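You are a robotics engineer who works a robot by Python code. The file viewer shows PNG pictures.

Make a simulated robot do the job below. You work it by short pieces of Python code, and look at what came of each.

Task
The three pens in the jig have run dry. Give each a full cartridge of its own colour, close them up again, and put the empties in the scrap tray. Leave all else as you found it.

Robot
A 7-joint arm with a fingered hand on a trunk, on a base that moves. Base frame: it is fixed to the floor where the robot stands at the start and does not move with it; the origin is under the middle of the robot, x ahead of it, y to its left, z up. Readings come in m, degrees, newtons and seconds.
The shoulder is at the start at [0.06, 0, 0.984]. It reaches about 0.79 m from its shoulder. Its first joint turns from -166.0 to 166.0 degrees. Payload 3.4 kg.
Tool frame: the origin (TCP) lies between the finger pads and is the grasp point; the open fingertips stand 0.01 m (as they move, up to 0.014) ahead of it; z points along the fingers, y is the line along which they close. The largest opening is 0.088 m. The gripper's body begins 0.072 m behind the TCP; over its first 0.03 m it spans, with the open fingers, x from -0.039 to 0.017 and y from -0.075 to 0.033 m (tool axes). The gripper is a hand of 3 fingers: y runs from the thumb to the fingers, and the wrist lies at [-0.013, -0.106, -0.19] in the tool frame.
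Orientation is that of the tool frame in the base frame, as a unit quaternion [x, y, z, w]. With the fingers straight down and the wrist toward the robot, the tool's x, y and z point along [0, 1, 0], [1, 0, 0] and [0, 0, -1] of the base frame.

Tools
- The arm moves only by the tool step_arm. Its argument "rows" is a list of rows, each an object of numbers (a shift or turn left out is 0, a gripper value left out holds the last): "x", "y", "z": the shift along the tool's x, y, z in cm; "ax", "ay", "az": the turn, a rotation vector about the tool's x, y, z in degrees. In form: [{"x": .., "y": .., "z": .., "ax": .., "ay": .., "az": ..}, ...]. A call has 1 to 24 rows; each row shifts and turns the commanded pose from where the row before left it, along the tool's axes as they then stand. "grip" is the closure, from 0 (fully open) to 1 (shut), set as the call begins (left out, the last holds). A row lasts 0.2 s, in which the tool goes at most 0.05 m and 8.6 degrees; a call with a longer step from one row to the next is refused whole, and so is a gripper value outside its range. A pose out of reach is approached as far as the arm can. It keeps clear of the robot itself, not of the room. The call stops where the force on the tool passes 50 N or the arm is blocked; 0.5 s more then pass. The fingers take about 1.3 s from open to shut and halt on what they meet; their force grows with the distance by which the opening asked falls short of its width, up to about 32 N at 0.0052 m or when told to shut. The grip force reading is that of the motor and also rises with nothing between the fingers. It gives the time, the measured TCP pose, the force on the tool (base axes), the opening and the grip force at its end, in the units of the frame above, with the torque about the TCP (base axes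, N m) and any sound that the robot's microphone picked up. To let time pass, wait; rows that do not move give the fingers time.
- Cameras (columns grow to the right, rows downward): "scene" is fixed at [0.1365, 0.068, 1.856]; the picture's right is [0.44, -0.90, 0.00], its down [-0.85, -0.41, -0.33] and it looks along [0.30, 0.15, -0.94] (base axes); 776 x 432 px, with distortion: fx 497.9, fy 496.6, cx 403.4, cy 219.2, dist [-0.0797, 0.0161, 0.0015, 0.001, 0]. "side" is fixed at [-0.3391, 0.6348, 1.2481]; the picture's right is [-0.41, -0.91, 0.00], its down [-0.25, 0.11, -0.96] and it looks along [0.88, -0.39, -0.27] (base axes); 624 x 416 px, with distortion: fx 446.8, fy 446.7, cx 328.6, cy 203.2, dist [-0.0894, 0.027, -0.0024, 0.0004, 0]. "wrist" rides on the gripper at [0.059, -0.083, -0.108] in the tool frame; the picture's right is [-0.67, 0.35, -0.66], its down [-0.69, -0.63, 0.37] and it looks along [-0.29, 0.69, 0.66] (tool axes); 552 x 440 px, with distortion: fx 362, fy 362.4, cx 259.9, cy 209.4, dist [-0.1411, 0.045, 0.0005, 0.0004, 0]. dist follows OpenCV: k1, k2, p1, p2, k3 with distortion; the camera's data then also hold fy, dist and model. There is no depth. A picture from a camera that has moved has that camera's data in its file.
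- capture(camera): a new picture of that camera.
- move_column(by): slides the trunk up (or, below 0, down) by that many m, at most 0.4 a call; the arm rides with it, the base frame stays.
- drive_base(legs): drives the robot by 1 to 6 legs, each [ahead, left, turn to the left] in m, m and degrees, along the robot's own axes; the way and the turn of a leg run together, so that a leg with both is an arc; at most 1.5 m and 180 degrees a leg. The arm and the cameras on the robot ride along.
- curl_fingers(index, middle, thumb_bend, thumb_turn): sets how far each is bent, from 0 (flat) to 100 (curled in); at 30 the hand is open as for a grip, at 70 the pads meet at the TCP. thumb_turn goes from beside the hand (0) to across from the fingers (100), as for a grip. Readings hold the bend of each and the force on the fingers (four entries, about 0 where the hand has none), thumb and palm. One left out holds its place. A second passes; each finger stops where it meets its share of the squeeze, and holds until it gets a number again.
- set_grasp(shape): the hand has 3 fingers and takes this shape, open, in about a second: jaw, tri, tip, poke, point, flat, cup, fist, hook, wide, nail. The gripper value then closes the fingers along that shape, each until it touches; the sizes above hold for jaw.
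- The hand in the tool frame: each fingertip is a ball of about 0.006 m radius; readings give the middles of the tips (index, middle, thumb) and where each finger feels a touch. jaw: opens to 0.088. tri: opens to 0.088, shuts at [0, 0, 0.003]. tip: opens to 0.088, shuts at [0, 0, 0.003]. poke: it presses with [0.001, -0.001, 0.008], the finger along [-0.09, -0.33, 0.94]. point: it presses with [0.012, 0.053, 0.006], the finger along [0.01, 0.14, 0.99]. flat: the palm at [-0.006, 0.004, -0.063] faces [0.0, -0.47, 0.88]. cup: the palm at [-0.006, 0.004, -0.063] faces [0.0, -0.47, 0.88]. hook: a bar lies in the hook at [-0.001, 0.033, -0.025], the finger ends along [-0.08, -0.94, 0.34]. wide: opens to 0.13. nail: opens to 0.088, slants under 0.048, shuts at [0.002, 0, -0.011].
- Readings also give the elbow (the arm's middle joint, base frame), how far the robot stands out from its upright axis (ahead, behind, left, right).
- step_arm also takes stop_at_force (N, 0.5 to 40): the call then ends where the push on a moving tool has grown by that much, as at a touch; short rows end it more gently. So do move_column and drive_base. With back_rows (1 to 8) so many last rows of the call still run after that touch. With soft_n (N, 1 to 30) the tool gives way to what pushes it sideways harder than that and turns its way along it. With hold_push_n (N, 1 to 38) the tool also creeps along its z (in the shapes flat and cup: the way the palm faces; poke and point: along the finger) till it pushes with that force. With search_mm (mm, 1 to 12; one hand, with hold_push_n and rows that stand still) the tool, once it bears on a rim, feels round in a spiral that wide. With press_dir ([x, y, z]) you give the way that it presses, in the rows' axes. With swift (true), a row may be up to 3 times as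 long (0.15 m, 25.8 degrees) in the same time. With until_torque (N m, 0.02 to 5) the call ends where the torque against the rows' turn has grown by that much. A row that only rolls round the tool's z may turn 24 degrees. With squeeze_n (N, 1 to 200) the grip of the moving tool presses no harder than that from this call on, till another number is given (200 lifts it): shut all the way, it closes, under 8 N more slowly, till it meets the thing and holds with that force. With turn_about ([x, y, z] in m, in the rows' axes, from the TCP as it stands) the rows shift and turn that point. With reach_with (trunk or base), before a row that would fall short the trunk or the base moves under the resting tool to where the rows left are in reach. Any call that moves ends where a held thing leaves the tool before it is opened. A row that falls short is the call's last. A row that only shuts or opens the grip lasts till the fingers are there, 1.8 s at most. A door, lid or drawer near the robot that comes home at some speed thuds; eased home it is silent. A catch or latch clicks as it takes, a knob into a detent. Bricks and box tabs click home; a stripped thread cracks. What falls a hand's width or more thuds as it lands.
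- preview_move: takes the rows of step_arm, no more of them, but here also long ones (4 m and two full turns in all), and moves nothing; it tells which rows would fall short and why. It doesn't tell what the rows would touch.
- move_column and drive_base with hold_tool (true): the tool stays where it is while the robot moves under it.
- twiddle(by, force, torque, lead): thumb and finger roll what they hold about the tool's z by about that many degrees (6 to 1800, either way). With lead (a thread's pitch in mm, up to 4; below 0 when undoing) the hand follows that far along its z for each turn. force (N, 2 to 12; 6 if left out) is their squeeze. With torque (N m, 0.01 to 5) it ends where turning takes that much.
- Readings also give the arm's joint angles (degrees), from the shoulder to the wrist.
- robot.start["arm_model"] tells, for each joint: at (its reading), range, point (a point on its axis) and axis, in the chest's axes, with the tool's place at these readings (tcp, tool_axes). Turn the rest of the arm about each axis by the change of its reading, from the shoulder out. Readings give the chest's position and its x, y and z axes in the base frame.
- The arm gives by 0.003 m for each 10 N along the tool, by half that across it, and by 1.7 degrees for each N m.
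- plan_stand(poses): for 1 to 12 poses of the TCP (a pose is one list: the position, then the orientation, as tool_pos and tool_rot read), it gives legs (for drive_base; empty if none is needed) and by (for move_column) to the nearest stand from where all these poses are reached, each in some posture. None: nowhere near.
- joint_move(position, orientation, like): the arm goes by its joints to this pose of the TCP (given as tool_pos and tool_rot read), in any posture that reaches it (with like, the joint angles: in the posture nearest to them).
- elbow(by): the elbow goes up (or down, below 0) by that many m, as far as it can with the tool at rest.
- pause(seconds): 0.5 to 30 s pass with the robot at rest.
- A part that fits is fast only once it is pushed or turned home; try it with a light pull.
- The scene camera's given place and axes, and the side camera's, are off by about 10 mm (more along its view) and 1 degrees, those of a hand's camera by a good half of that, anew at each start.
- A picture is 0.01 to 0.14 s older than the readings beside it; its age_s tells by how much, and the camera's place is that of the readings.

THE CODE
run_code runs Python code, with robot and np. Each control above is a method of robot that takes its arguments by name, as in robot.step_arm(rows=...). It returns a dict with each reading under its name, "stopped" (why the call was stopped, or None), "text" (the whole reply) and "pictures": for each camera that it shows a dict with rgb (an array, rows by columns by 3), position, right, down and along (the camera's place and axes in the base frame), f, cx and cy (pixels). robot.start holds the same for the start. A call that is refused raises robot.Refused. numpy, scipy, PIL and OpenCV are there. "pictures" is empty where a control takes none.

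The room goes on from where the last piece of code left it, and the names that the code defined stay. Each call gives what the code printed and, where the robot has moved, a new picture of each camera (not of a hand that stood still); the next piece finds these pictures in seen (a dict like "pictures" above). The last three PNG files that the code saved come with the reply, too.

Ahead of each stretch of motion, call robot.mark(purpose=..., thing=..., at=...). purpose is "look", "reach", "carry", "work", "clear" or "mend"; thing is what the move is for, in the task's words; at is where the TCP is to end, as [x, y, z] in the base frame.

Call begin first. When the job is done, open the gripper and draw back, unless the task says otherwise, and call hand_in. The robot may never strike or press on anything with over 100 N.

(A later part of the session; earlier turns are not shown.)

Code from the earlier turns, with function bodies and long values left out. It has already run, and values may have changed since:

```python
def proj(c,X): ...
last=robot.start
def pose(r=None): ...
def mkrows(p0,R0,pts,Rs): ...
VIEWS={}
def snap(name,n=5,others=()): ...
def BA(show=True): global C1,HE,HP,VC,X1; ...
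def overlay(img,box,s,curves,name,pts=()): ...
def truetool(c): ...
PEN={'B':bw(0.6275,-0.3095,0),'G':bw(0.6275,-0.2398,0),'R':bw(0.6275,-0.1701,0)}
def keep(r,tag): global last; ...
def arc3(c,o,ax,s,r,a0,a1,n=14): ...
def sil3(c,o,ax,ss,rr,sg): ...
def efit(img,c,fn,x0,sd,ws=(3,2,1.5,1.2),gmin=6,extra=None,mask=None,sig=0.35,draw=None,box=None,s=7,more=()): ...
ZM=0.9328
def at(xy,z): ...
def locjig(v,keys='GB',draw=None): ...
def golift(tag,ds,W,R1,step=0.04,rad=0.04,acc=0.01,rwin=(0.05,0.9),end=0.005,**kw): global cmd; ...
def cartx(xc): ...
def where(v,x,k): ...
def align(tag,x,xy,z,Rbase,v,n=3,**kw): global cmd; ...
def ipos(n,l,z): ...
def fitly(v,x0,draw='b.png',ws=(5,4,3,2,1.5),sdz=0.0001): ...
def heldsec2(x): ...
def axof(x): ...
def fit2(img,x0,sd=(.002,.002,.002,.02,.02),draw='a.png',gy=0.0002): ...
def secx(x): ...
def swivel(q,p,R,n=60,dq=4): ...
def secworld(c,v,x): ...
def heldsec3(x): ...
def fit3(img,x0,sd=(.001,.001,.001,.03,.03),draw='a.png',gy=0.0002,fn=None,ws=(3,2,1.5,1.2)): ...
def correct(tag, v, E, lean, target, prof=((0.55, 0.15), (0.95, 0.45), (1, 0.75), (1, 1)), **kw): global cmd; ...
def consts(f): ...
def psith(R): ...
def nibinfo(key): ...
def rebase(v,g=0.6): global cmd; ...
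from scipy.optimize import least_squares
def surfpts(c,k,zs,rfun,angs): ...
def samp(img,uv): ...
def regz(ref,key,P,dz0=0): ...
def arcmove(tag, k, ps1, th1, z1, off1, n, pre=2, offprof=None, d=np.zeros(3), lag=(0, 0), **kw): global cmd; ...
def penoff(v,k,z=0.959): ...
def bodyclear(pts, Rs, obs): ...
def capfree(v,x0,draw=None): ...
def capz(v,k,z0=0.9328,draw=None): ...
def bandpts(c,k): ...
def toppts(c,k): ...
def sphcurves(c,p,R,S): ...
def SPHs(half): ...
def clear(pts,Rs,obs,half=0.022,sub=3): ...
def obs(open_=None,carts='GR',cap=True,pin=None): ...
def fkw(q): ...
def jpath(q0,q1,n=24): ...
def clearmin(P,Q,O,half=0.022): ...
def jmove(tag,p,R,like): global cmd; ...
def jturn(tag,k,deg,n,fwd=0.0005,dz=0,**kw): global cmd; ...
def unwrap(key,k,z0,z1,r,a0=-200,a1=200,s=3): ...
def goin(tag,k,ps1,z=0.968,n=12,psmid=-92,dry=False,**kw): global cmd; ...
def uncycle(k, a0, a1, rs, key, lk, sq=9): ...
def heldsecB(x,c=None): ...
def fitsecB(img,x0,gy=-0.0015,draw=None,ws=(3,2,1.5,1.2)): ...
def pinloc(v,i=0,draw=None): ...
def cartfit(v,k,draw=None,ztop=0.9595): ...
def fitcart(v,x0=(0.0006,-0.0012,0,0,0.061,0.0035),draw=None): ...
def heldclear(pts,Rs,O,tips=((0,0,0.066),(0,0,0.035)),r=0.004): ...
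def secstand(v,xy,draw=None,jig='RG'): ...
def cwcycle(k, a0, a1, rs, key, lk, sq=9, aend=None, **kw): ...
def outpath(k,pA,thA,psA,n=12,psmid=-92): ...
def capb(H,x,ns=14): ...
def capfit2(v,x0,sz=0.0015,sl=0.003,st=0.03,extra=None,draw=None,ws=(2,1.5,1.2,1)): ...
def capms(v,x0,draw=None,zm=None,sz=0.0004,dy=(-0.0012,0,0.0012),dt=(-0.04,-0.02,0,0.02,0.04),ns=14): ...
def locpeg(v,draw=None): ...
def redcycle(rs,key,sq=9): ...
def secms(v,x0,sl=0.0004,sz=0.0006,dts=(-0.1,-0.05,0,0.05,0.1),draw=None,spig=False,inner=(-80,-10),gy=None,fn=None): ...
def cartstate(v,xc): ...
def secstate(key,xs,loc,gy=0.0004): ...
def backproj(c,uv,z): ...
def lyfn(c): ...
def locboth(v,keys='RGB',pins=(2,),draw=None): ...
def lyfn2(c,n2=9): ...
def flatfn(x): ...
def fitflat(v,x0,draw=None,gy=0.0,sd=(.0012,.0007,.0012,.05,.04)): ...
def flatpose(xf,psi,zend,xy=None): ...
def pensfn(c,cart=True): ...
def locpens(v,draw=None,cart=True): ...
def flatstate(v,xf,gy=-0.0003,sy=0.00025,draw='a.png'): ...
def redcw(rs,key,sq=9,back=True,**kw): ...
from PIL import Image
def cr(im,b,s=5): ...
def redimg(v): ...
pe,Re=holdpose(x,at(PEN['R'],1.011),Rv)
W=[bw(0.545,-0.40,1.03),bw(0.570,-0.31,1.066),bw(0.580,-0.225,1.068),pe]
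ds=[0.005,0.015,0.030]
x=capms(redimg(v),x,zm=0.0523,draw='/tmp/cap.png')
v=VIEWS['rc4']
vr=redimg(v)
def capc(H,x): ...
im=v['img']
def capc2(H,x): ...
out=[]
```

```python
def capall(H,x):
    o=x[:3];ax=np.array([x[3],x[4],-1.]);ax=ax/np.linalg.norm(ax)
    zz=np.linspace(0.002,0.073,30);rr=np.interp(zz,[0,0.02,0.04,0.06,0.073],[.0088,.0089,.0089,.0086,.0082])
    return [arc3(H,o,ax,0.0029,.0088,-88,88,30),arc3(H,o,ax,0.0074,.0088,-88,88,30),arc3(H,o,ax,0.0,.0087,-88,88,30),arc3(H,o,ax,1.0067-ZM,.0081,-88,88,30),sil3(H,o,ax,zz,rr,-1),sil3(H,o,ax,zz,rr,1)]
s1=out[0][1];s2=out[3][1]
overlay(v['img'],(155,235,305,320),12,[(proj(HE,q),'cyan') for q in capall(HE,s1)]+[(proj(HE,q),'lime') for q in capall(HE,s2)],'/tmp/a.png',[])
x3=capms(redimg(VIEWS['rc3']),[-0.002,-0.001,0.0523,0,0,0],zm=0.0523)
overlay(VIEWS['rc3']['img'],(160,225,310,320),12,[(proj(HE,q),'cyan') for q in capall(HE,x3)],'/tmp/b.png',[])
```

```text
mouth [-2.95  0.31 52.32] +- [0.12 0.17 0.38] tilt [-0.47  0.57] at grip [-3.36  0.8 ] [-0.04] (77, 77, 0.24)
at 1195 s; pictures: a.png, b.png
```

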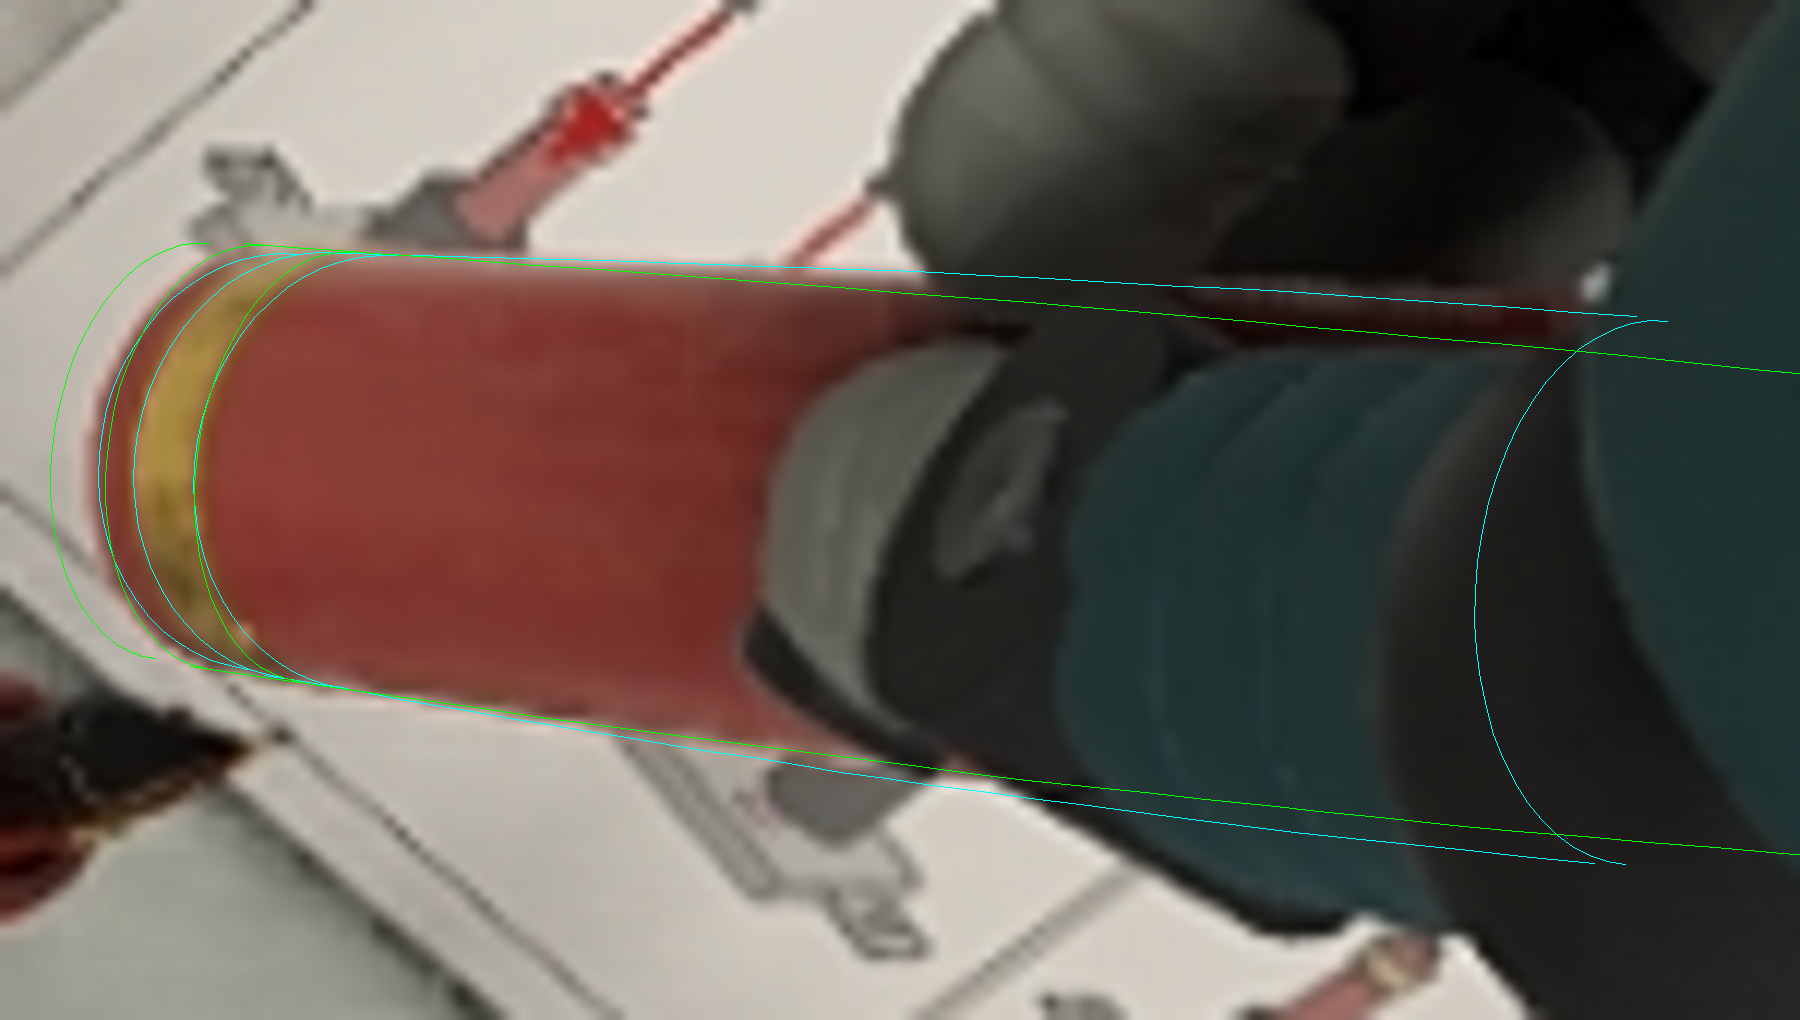

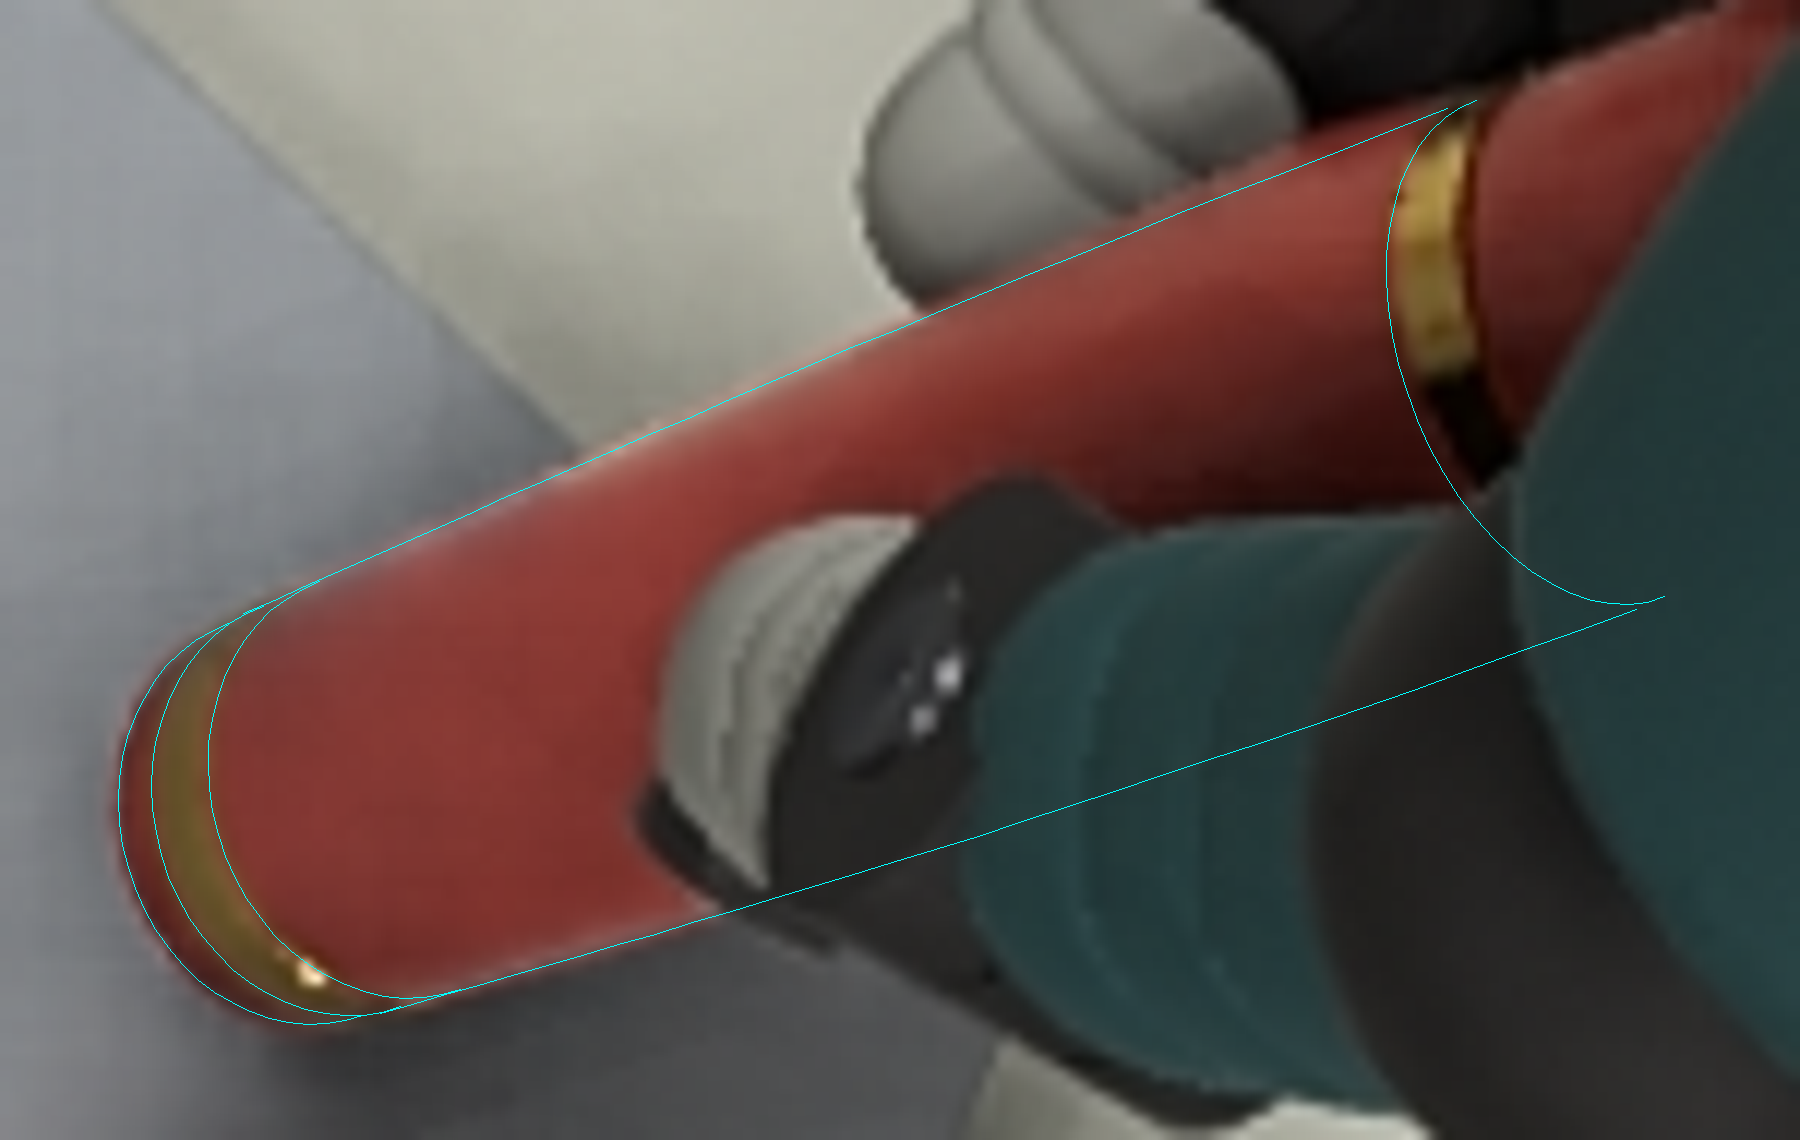

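```python
def capd(H,x,n1=8,n2=10):
    o=x[:3];ax=np.array([x[3],x[4],-1.]);ax=ax/np.linalg.norm(ax)
    zz=np.linspace(0.010,0.068,24);rr=np.interp(zz,[0,0.02,0.04,0.06,0.073],[.0088,.0089,.0089,.0086,.0082])+x[5]
    return [arc3(H,o,ax,0.0029,.0088,-65,65,18),arc3(H,o,ax,0.0074,.0088,-65,65,18),arc3(H,o,ax,0.0,.0088+x[6],-60,60,14),
            sil3(H,o,ax,zz[:n1],rr[:n1],-1),sil3(H,o,ax,zz[:n2],rr[:n2],1)]
def fitd(v,x0,n1,n2,zm,sz=0.0007,chroma=True,draw=None):
    im=redimg(v)['img'] if chroma else v['img']
    xx,err,q=efit(im,HE,lambda y:capd(HE,y,n1,n2),np.r_[x0[:5],0,0],[.004,.004,.003,.15,.15,.0002,.0002],ws=(1.5,1.2,1,1),extra=lambda y:[(y[2]-zm)/sz],draw=draw)
    print((xx[:3]*1000).round(2),np.degrees(np.arctan(xx[3:5])).round(1),(xx[5:]*1000).round(2),'grip',((xx[:2]+xx[3:5]*(xx[2]-0.003))*1000).round(1),np.degrees(err[3:5]).round(1),q);return xx
for k,zm in (('rc1',0.0523),('rc3',0.0523),('r1',0.0492),('r2',0.0492)):
    xf=capms(redimg(VIEWS[k]),[-0.002,-0.001,zm,0,0,0],zm=zm)
    for ch in (True,False): fitd(VIEWS[k],xf,12,5,zm,chroma=ch)
print('now')
mid=0.75*s1+0.25*s2
for st in (s1,mid):
    for ch in (True,False): xx=fitd(v,st,9,11,0.0503,chroma=ch)
for k in ('rc1','rc2','rc3','rc4'): print(VIEWS[k]['r']['bend'],VIEWS[k]['r']['fingertips'])
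```

```text
mouth [-1.17 -1.09 52.36] +- [0.12 0.17 0.38] tilt [ 0.09 -0.77] at grip [-1.09 -1.76] [-0.09] (77, 77, 0.2)
[-1.42 -0.7  52.39] [ 1.7 -3.2] [-0.17  0.3 ] grip [ 0.  -3.5] [0.5 0.8] (67, 67, 0.05)
[-1.08 -1.54 52.33] [0.2 1.6] [-0.47 -0.14] grip [-0.9 -0.2] [0.5 0.8] (67, 67, 0.13)
mouth [-2.95  0.31 52.32] +- [0.12 0.17 0.38] tilt [-0.47  0.57] at grip [-3.36  0.8 ] [-0.04] (77, 77, 0.24)
[-3.26  0.81 52.25] [ 1.6 -2.9] [-0.09  0.36] grip [-1.9 -1.7] [0.5 0.8] (67, 67, 0.05)
[-2.85  0.08 52.22] [-1.5  1.1] [-0.13 -0.03] grip [-4.1  1. ] [0.6 0.8] (67, 67, 0.15)
mouth [-2.34 -1.02 49.18] +- [0.12 0.17 0.38] tilt [-1.68 -0.  ] at grip [-3.69 -1.02] [-0.1] (76, 77, 0.21)
[-2.79 -0.02 48.8 ] [ 1.8 -6.3] [-0.09 -0.78] grip [-1.4 -5.1] [0.5 0.8] (67, 67, 0.16)
[-2.44 -1.06 49.03] [-0.9 -0.6] [-0.19  0.25] grip [-3.1 -1.6] [0.5 0.8] (66, 67, 0.25)
mouth [-1.12 -0.49 49.08] +- [0.12 0.17 0.38] tilt [-3.24 -0.6 ] at grip [-3.73 -0.97] [0.03] (75, 77, 0.25)
[-1.66  0.41 48.86] [ 0.2 -5.8] [-0.01  0.52] grip [-1.5 -4.3] [0.5 0.7] (67, 67, 0.11)
[-1.63 -0.07 49.  ] [-0.9 -3.5] [-0.13  0.21] grip [-2.4 -2.9] [0.6 0.9] (67, 67, 0.23)
now
[ 6.46  4.96 50.28] [-13.2 -10.3] [-0.27  0.3 ] grip [-4.6 -3.6] [0.8 0.5] (70, 70, 0.11)
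[ 6.91  4.6  50.15] [-15.3  -8.5] [-0.13 -0.04] grip [-6.  -2.4] [0.8 0.6] (70, 70, 0.14)
[ 6.47  4.96 50.3 ] [-13.3 -10.2] [-0.27  0.29] grip [-4.7 -3.5] [0.8 0.5] (70, 70, 0.11)
[ 6.94  4.54 50.19] [-15.6  -8. ] [-0.15 -0.08] grip [-6.2 -2.1] [0.8 0.6] (70, 70, 0.18)
[53.0, 53.0, 54.0, 100.0] [[0.0048, 0.0247, 0.003], [-0.009, 0.0238, 0.0028], [0.0003, -0.0251, 0.0027]]
[65.0, 64.0, 64.0, 100.0] [[0.0048, 0.0102, 0.0031], [-0.0107, 0.0133, 0.0025], [0.0003, -0.014, 0.0028]]
[65.0, 63.0, 66.0, 100.0] [[0.0051, 0.0118, 0.0023], [-0.0094, 0.0129, 0.0044], [0.0014, -0.0118, 0.0028]]
[71.0, 65.0, 68.0, 100.0] [[0.0039, 0.0059, 0.002], [-0.0097, 0.0101, 0.0043], [0.0011, -0.0078, 0.002]]
at 1195 s; pictures: none, as the robot has not moved
```

```python
x=np.array([0.0069,0.0043,0.0502,np.tan(np.radians(-16)),np.tan(np.radians(-7.2)),0])
def Elean(v,x):
    p,R=truetool(v['true']);E=p+R@x[:3];a=R@np.array([x[3],x[4],-1.]);return E,np.degrees(np.arctan(a[:2]/a[2]))
E,lean=Elean(v,x);print(E,lean,(E-at(PEN['R'],1.001))*1000)
prof=((0.1,0),(0.3,0.02),(0.55,0.08),(0.8,0.2),(0.95,0.4),(1,0.65),(1,0.87),(1,1))
robot.mark(purpose='mend',thing='red pen cap (swung in the fingers; set upright over the nib)',at=[float(a) for a in at(PEN['R'],1.044)])
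r=correct('overNib',v,E,lean,at(PEN['R'],0.992),prof,stop_at_force=3)
print(r['fingertips'],r['bend'],r['joint angles'])
v=snap('rc5',others=('side',));v['k']='R';p,R=locjig(v,'RG')
xa=fitd(v,x,9,11,0.0503,chroma=False,draw='/tmp/cap.png');xb=fitd(v,x,9,11,0.0503,chroma=True);E=where(v,xa,'R')
Image.fromarray(cr(v['side'],(350,115,425,235),8)).save('/tmp/b.png')
```

```text
[0.6483 0.0435 1.0123] [ -2.5921 -16.9853] [-0.9321  9.0572 11.2798]
overNib | t 1197.0 pos [0.6518, 0.0445, 1.0429] F [0.5, 0.2, 0.4] M [0.0, -0.02, -0.03] gap 0.0079 gf 11.3 stop None []
   [3.4, 4.9, 0.0, 0.0, 10.2, 0.0] [[0.001, 0.005, 0.0059], [-0.0083, 0.008, 0.004], [-0.0029, -0.0087, 0.0067]]
[[0.0049, 0.0066, 0.0018], [-0.0097, 0.0101, 0.0043], [0.0011, -0.0078, 0.002]] [71.0, 65.0, 68.0, 100.0] [-12.4, 16.5, -6.5, 77.0, -6.3, 54.0, -14.3]
loc [1.22 2.33 0.8  0.01 0.01] (96, 96, 0.08) true [0.6495 0.0409 1.0438] true-cmd [ 0.71 -0.65  1.44] [ 0.08 -0.13 -0.02]
[ 7.77  6.6  50.53] [-12.8 -11.5] [-0.16 -0.09] grip [-3.1 -3.1] [0.9 0.6] (68, 70, 0.23)
[ 7.54  7.1  50.55] [-11.7 -12.9] [-0.19  0.01] grip [-2.3 -3.8] [0.9 0.6] (70, 70, 0.13)
end off axis mm [ 2.73  0.79 51.61] lean deg [-5.26  1.33]
at 1197 s; pictures: scene, wrist, side, cap.png, b.png
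```

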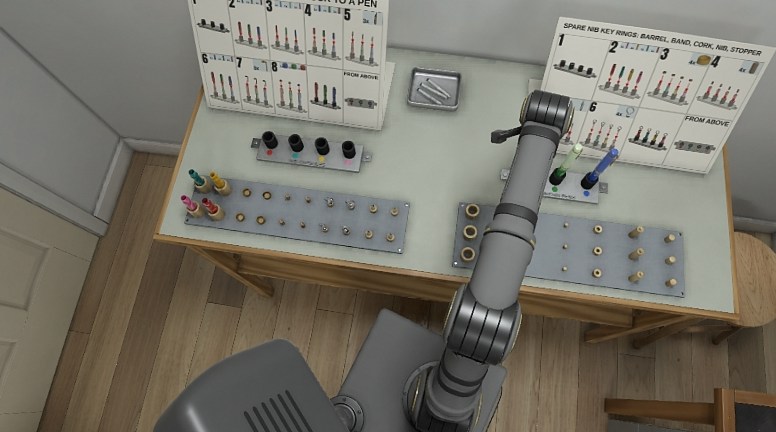

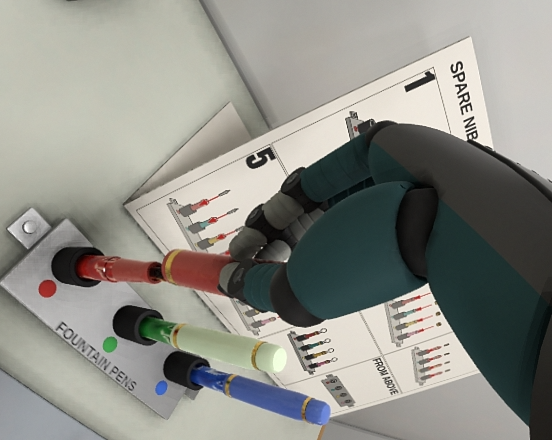

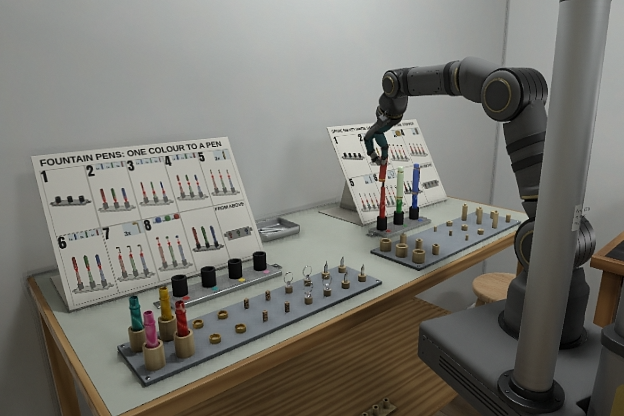

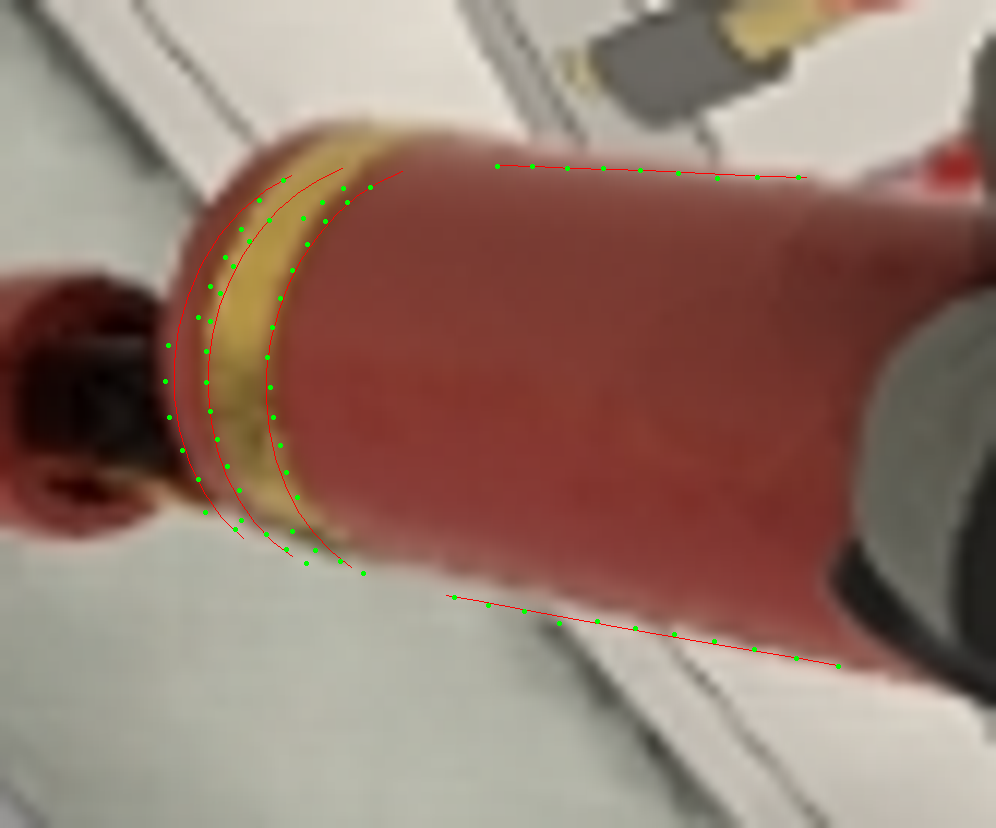

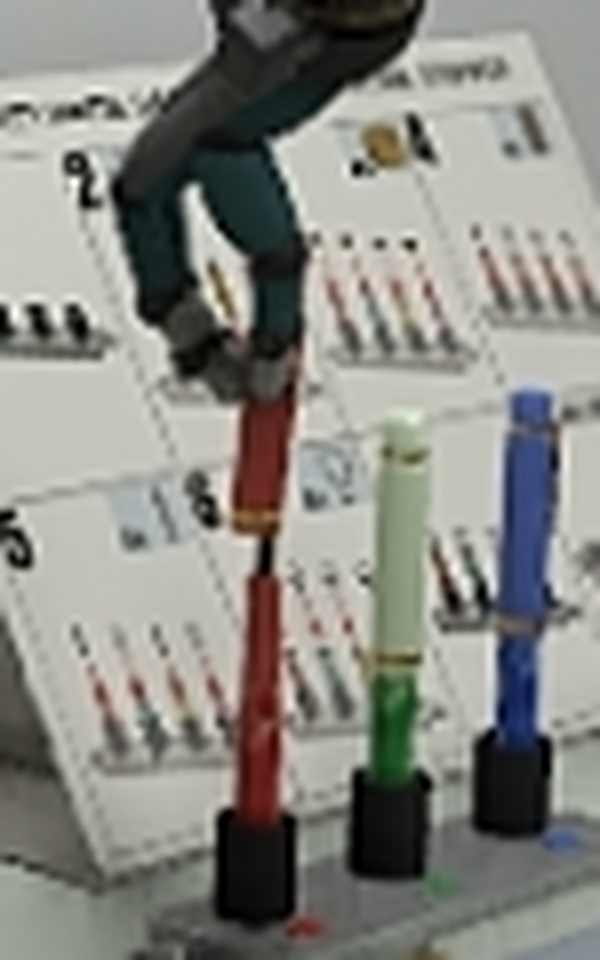

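```python
res=[]
for dx in (0.001,0.002,0.003):
  for dy in (0.0005,0.0015):
    for dt in (-0.03,-0.06):
        x0=x+np.array([dx,dy,0,dt,-0.02,0])
        xx,err,q=efit(redimg(v)['img'],HE,lambda y:capd(HE,y,9,11),np.r_[x0[:5],0,0],[.004,.004,.003,.15,.15,.0002,.0002],ws=(3,2,1.5,1.2,1),extra=lambda y:[(y[2]-0.0497)/0.0007])
        res.append((q[0]-60*q[2],xx))
res.sort(key=lambda a:-a[0]);print([round(a[0],1) for a in res])
xb=fitd(v,res[0][1],9,11,0.0497,chroma=True);xa=fitd(v,xb,9,11,0.0497,chroma=False,draw='/tmp/cap.png')
xm=xa[:6].copy()
E,lean=Elean(v,xa);print((E-at(PEN['R'],0.992))*1000,lean)
E,lean=Elean(v,xb);print((E-at(PEN['R'],0.992))*1000,lean)
# the section in the same picture
c=v['true'];zz=np.linspace(0.945,0.978,8)
overlay(v['img'],(110,230,260,310),12,[(proj(HE,q),'cyan') for q in capall(HE,xa)]+[(proj(c,np.array([at(PEN['R'],z_) for z_ in (0.93,0.96,0.979,0.992,1.001)])),'yellow')],'/tmp/a.png',[(p_,'yellow') for p_ in proj(c,np.array([at(PEN['R'],z_) for z_ in (0.941,0.979,0.992,1.001)]))])
```

```text
[65.2, 65.2, 65.2, 64.6, 64.6, 64.0, 64.0, 64.0, 64.0, 64.0, 64.0, 58.6]
[ 9.22  6.92 49.69] [-17.4 -11.6] [-0.16  0.28] grip [-5.4 -2.6] [0.8 0.5] (70, 70, 0.09)
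[ 9.42  6.79 49.64] [-18.1 -11.2] [-0.28  0.06] grip [-5.8 -2.5] [0.9 0.6] (70, 70, 0.15)
[2.4059 2.6085 0.9998] [-3.1669 -3.4496]
[2.5877 2.4555 0.9848] [-3.7315 -2.844 ]
at 1197 s; pictures: cap.png, a.png
```

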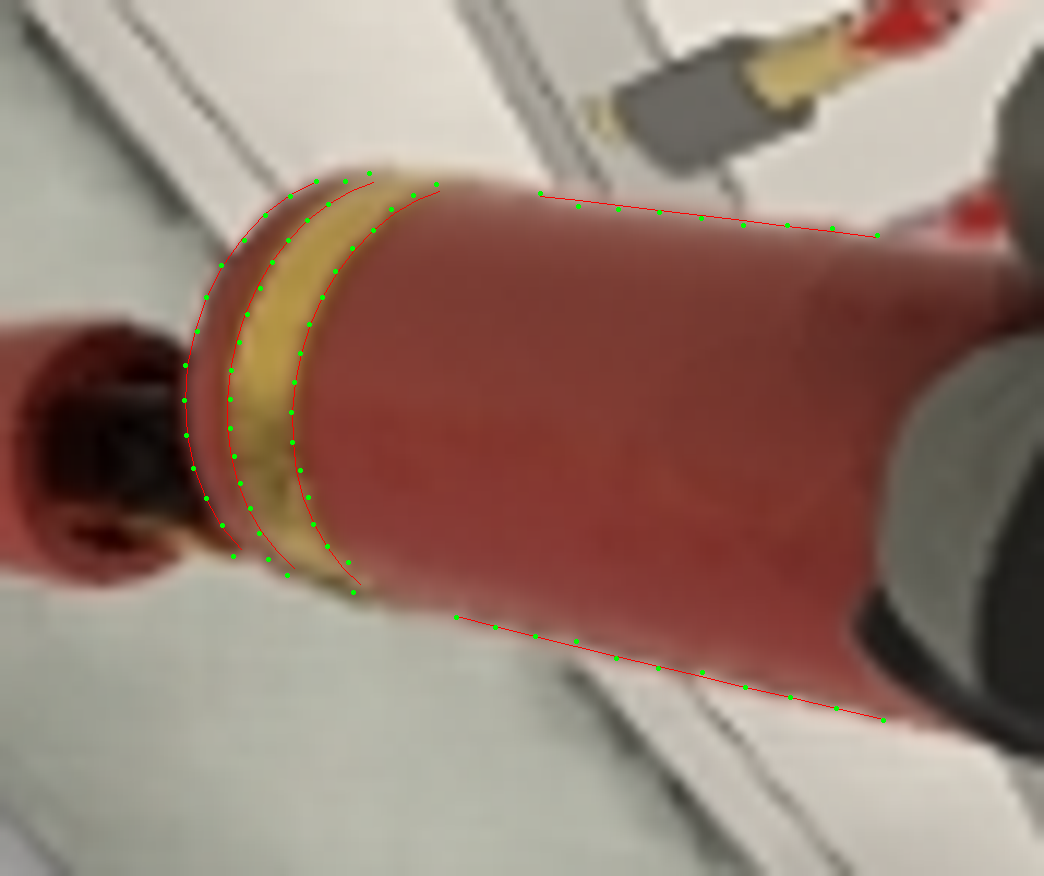

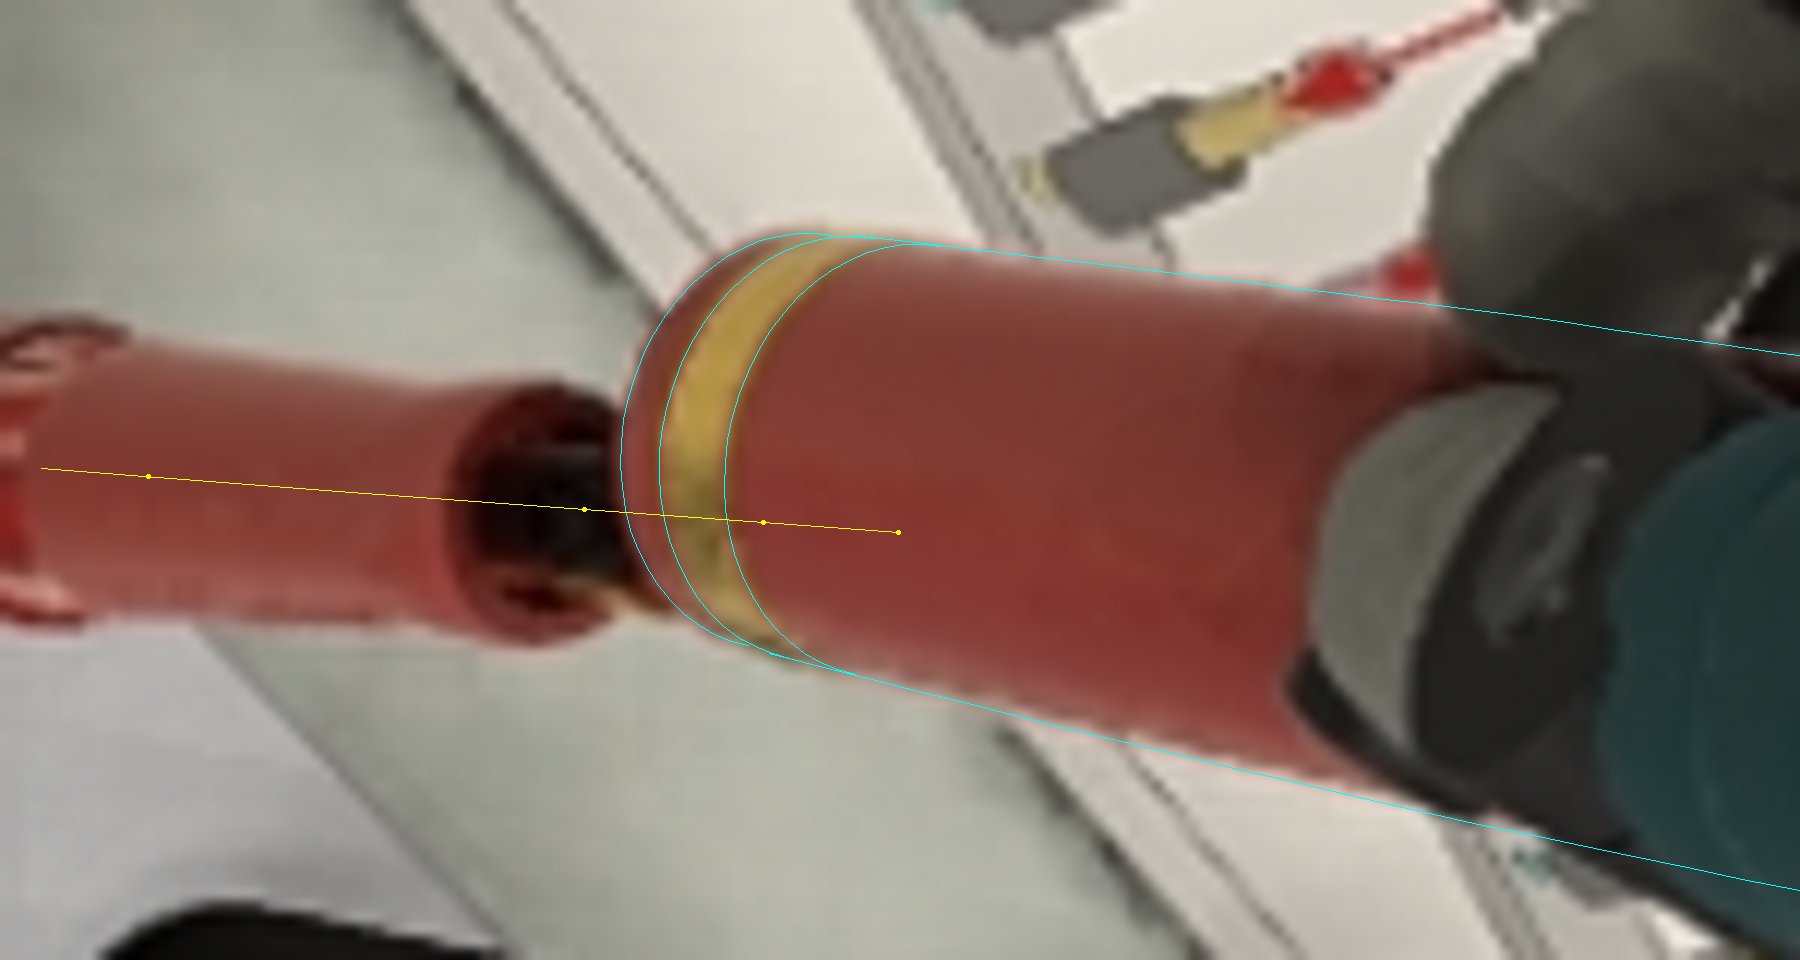

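```python
E,lean=Elean(v,xa);lean=np.array([-2.3,-4.3])
tgt=at(PEN['R'],0.937)-np.array([0.0004,0.0008,0])
prof=((0.6,0.02),(0.95,0.09),(1,0.18),(1,0.27),(1,0.36),(1,0.45),(1,0.54),(1,0.63),(1,0.72),(1,0.81),(1,0.89),(1,0.95),(1,1))
robot.mark(purpose='carry',thing='red pen cap',at=[float(a) for a in at(PEN['R'],0.989)])
r=correct('onSec',v,E,lean,tgt,prof,stop_at_force=2.5)
print(r['fingertips'],r['bend'],r['joint angles'])
v=snap('rc6',others=('side',));v['k']='R';p,R=locjig(v,'RG')
Image.fromarray(cr(v['img'],(90,200,300,340),8)).save('/tmp/a.png')
Image.fromarray(cr(v['side'],(350,115,425,235),8)).save('/tmp/b.png')
```

```text
onSec | t 1200.0 pos [0.6506, 0.0429, 0.9882] F [0.1, -0.4, -0.3] M [0.01, 0.03, -0.02] gap 0.0084 gf 11.4 stop None []
   [3.6, 5.7, 0.0, 0.1, 11.0, 0.0] [[0.0016, 0.005, 0.0058], [-0.0093, 0.0076, 0.0043], [-0.0025, -0.008, 0.0071]]
[[0.0049, 0.0062, 0.0012], [-0.0099, 0.0111, 0.0028], [0.0012, -0.0069, 0.0021]] [71.0, 65.0, 68.0, 100.0] [-14.9, 19.3, -7.3, 83.1, -11.8, 48.7, -10.5]
loc [ 0.95  1.78 -1.16  0.06  0.05] (96, 96, 0.11) true [0.6488 0.0407 0.9884] true-cmd [ 0.11 -0.63  0.99] [0.06 0.29 0.08]
at 1200 s; pictures: scene, wrist, side, a.png, b.png
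```

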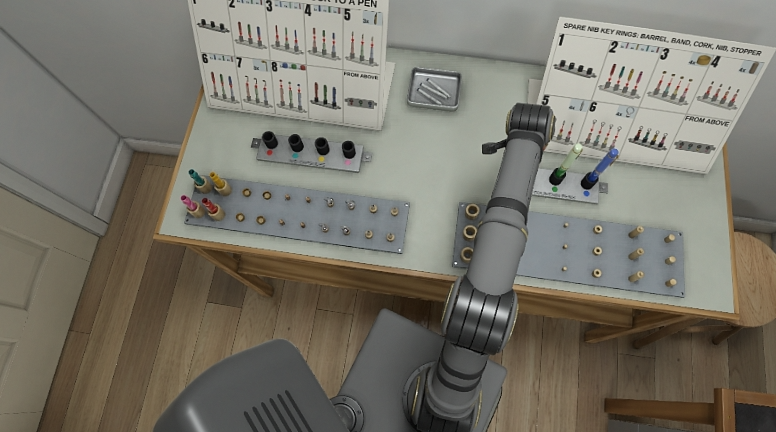

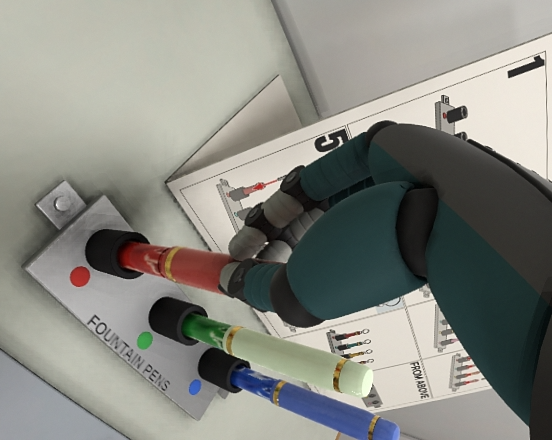

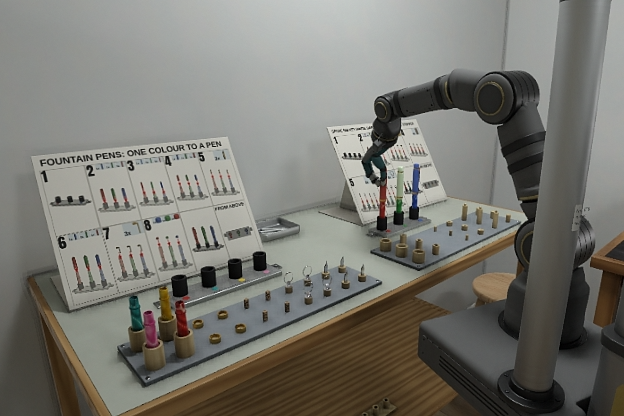

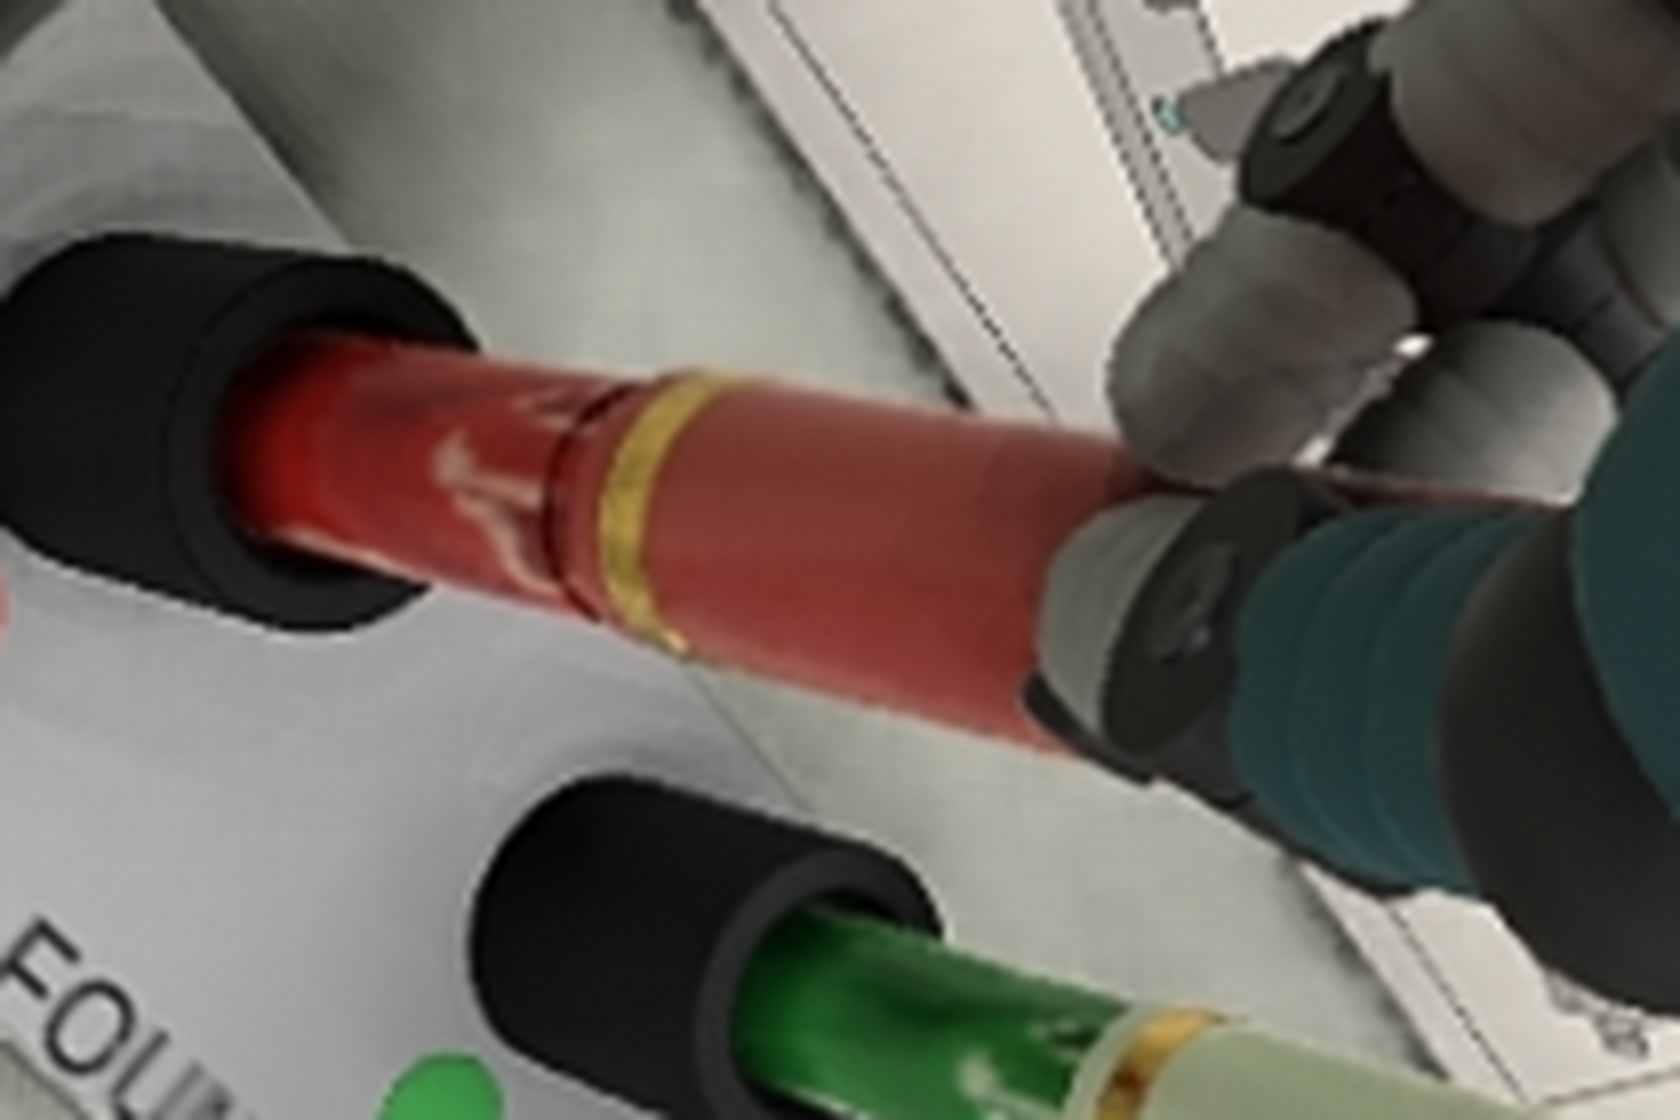

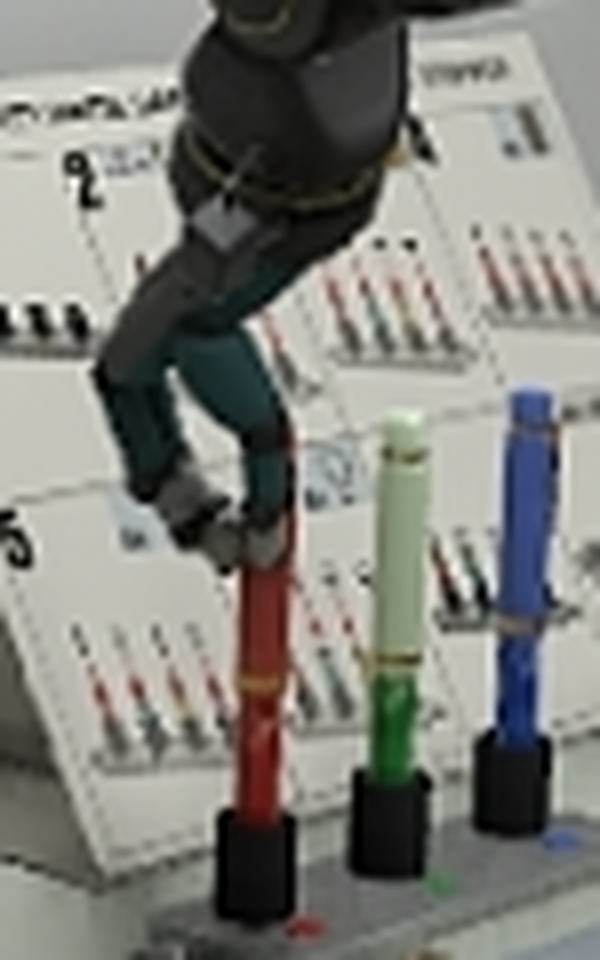

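```python
xa=fitd(v,xa,9,11,0.0497,chroma=False);E,lean=Elean(v,xa);print((E-at(PEN['R'],0.9328))*1000,lean)
p0,R0=truetool(v['true']);D=E[2]-(0.9328-0.0050);print(D)
n=7;pts=[p0-[0,0,D*f] for f in np.linspace(0,1,n+1)[1:]]
robot.mark(purpose='work',thing='red pen cap (press home)',at=[float(a) for a in pts[-1]])
r=keep(robot.step_arm(rows=mkrows(p0,R0,pts,[R0]*n),stop_at_force=9,squeeze_n=14),'home');cmd=[pts[-1],R0]
if r['stopped']: cmd=list(pose(r))
print(r['text'])
v=snap('rc7',others=('side',));v['k']='R';p,R=locjig(v,'RG')
xa=fitd(v,xa,9,11,0.0497,chroma=False,sz=0.003);E,lean=Elean(v,xa);print((E-at(PEN['R'],0.9328))*1000,lean)
Image.fromarray(cr(v['img'],(90,200,300,340),8)).save('/tmp/a.png')
```

```text
[10.48  7.85 49.67] [-19.8 -11.9] [-0.24  0.3 ] grip [-6.3 -2. ] [0.9 0.6] (70, 70, 0.19)
[ 0.101  -0.1436  4.618 ] [-0.6117 -0.972 ]
0.009618039712188109
home | t 1202.1 pos [0.6478, 0.0445, 0.9829] F [-2.1, 2.1, 1.6] M [0.0, 0.0, -0.02] gap 0.0076 gf 13.9 stop stopped in row 7: the force on the tool changed by as much as was asked; the commanded pose now lies on the row's line, as far along as the tool got ['heard: snap']
clock: 1202.1
tool_pos: [0.6478, 0.0445, 0.9829]
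tool_rot: [0.572, 0.798, -0.171, 0.079]
wrist_force: [-2.1, 2.1, 1.6]
moment: [0.0, 0.0, -0.02]
finger_gap: 0.0076
grasp_force: 13.9
shape: jaw
bend: [72.0, 65.0, 67.0, 100.0]
finger forces: [7.0, 6.8, 0.1, 0.0, 13.6, 0.0]
fingertips: [[0.0056, 0.0033, 0.0008], [-0.0099, 0.0103, 0.0038], [0.0, -0.0082, 0.0021]]
touch: [[0.0009, 0.0039, 0.0072], [-0.0086, 0.0077, 0.0033], [-0.0051, -0.0096, 0.0066]]
joint angles: [-15.1, 19.2, -7.3, 84.0, -12.1, 47.9, -10.0]
elbow: [0.2604, 0.0308, 1.22]
joints allow a turn about the tool's z of: [110.0, -70.0]
trunk travel left (down, up): [-0.458, 0.132]
robot x, y, heading: [0.0863, 0.0006, 0.1]
stands out: [0.613, 0.245, 0.239, 0.237]
chest position: [0.0839, -0.0, 0.9851]
chest axes: [[1.0, 0.0018, 0.0005], [-0.0018, 1.0, -0.001], [-0.0005, 0.001, 1.0]]
heard: snap
stopped in row 7: the force on the tool changed by as much as was asked; the commanded pose now lies on the row's line, as far along as the tool got
loc [0.59 2.19 0.49 0.05 0.04] (96, 96, 0.1) true [0.6476 0.0429 0.9834] true-cmd [-0.2  -1.63  0.51] [-0.11 -0.08 -0.  ]
[10.    7.98 51.63] [-19.6 -12.7] [-0.3  -0.09] grip [-7.3 -3. ] [1.2 0.6] (65, 70, 0.24)
[-0.9763  0.7537 -2.0214] [-1.358  -0.7437]
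at 1202 s; pictures: scene, wrist, side, a.png
```

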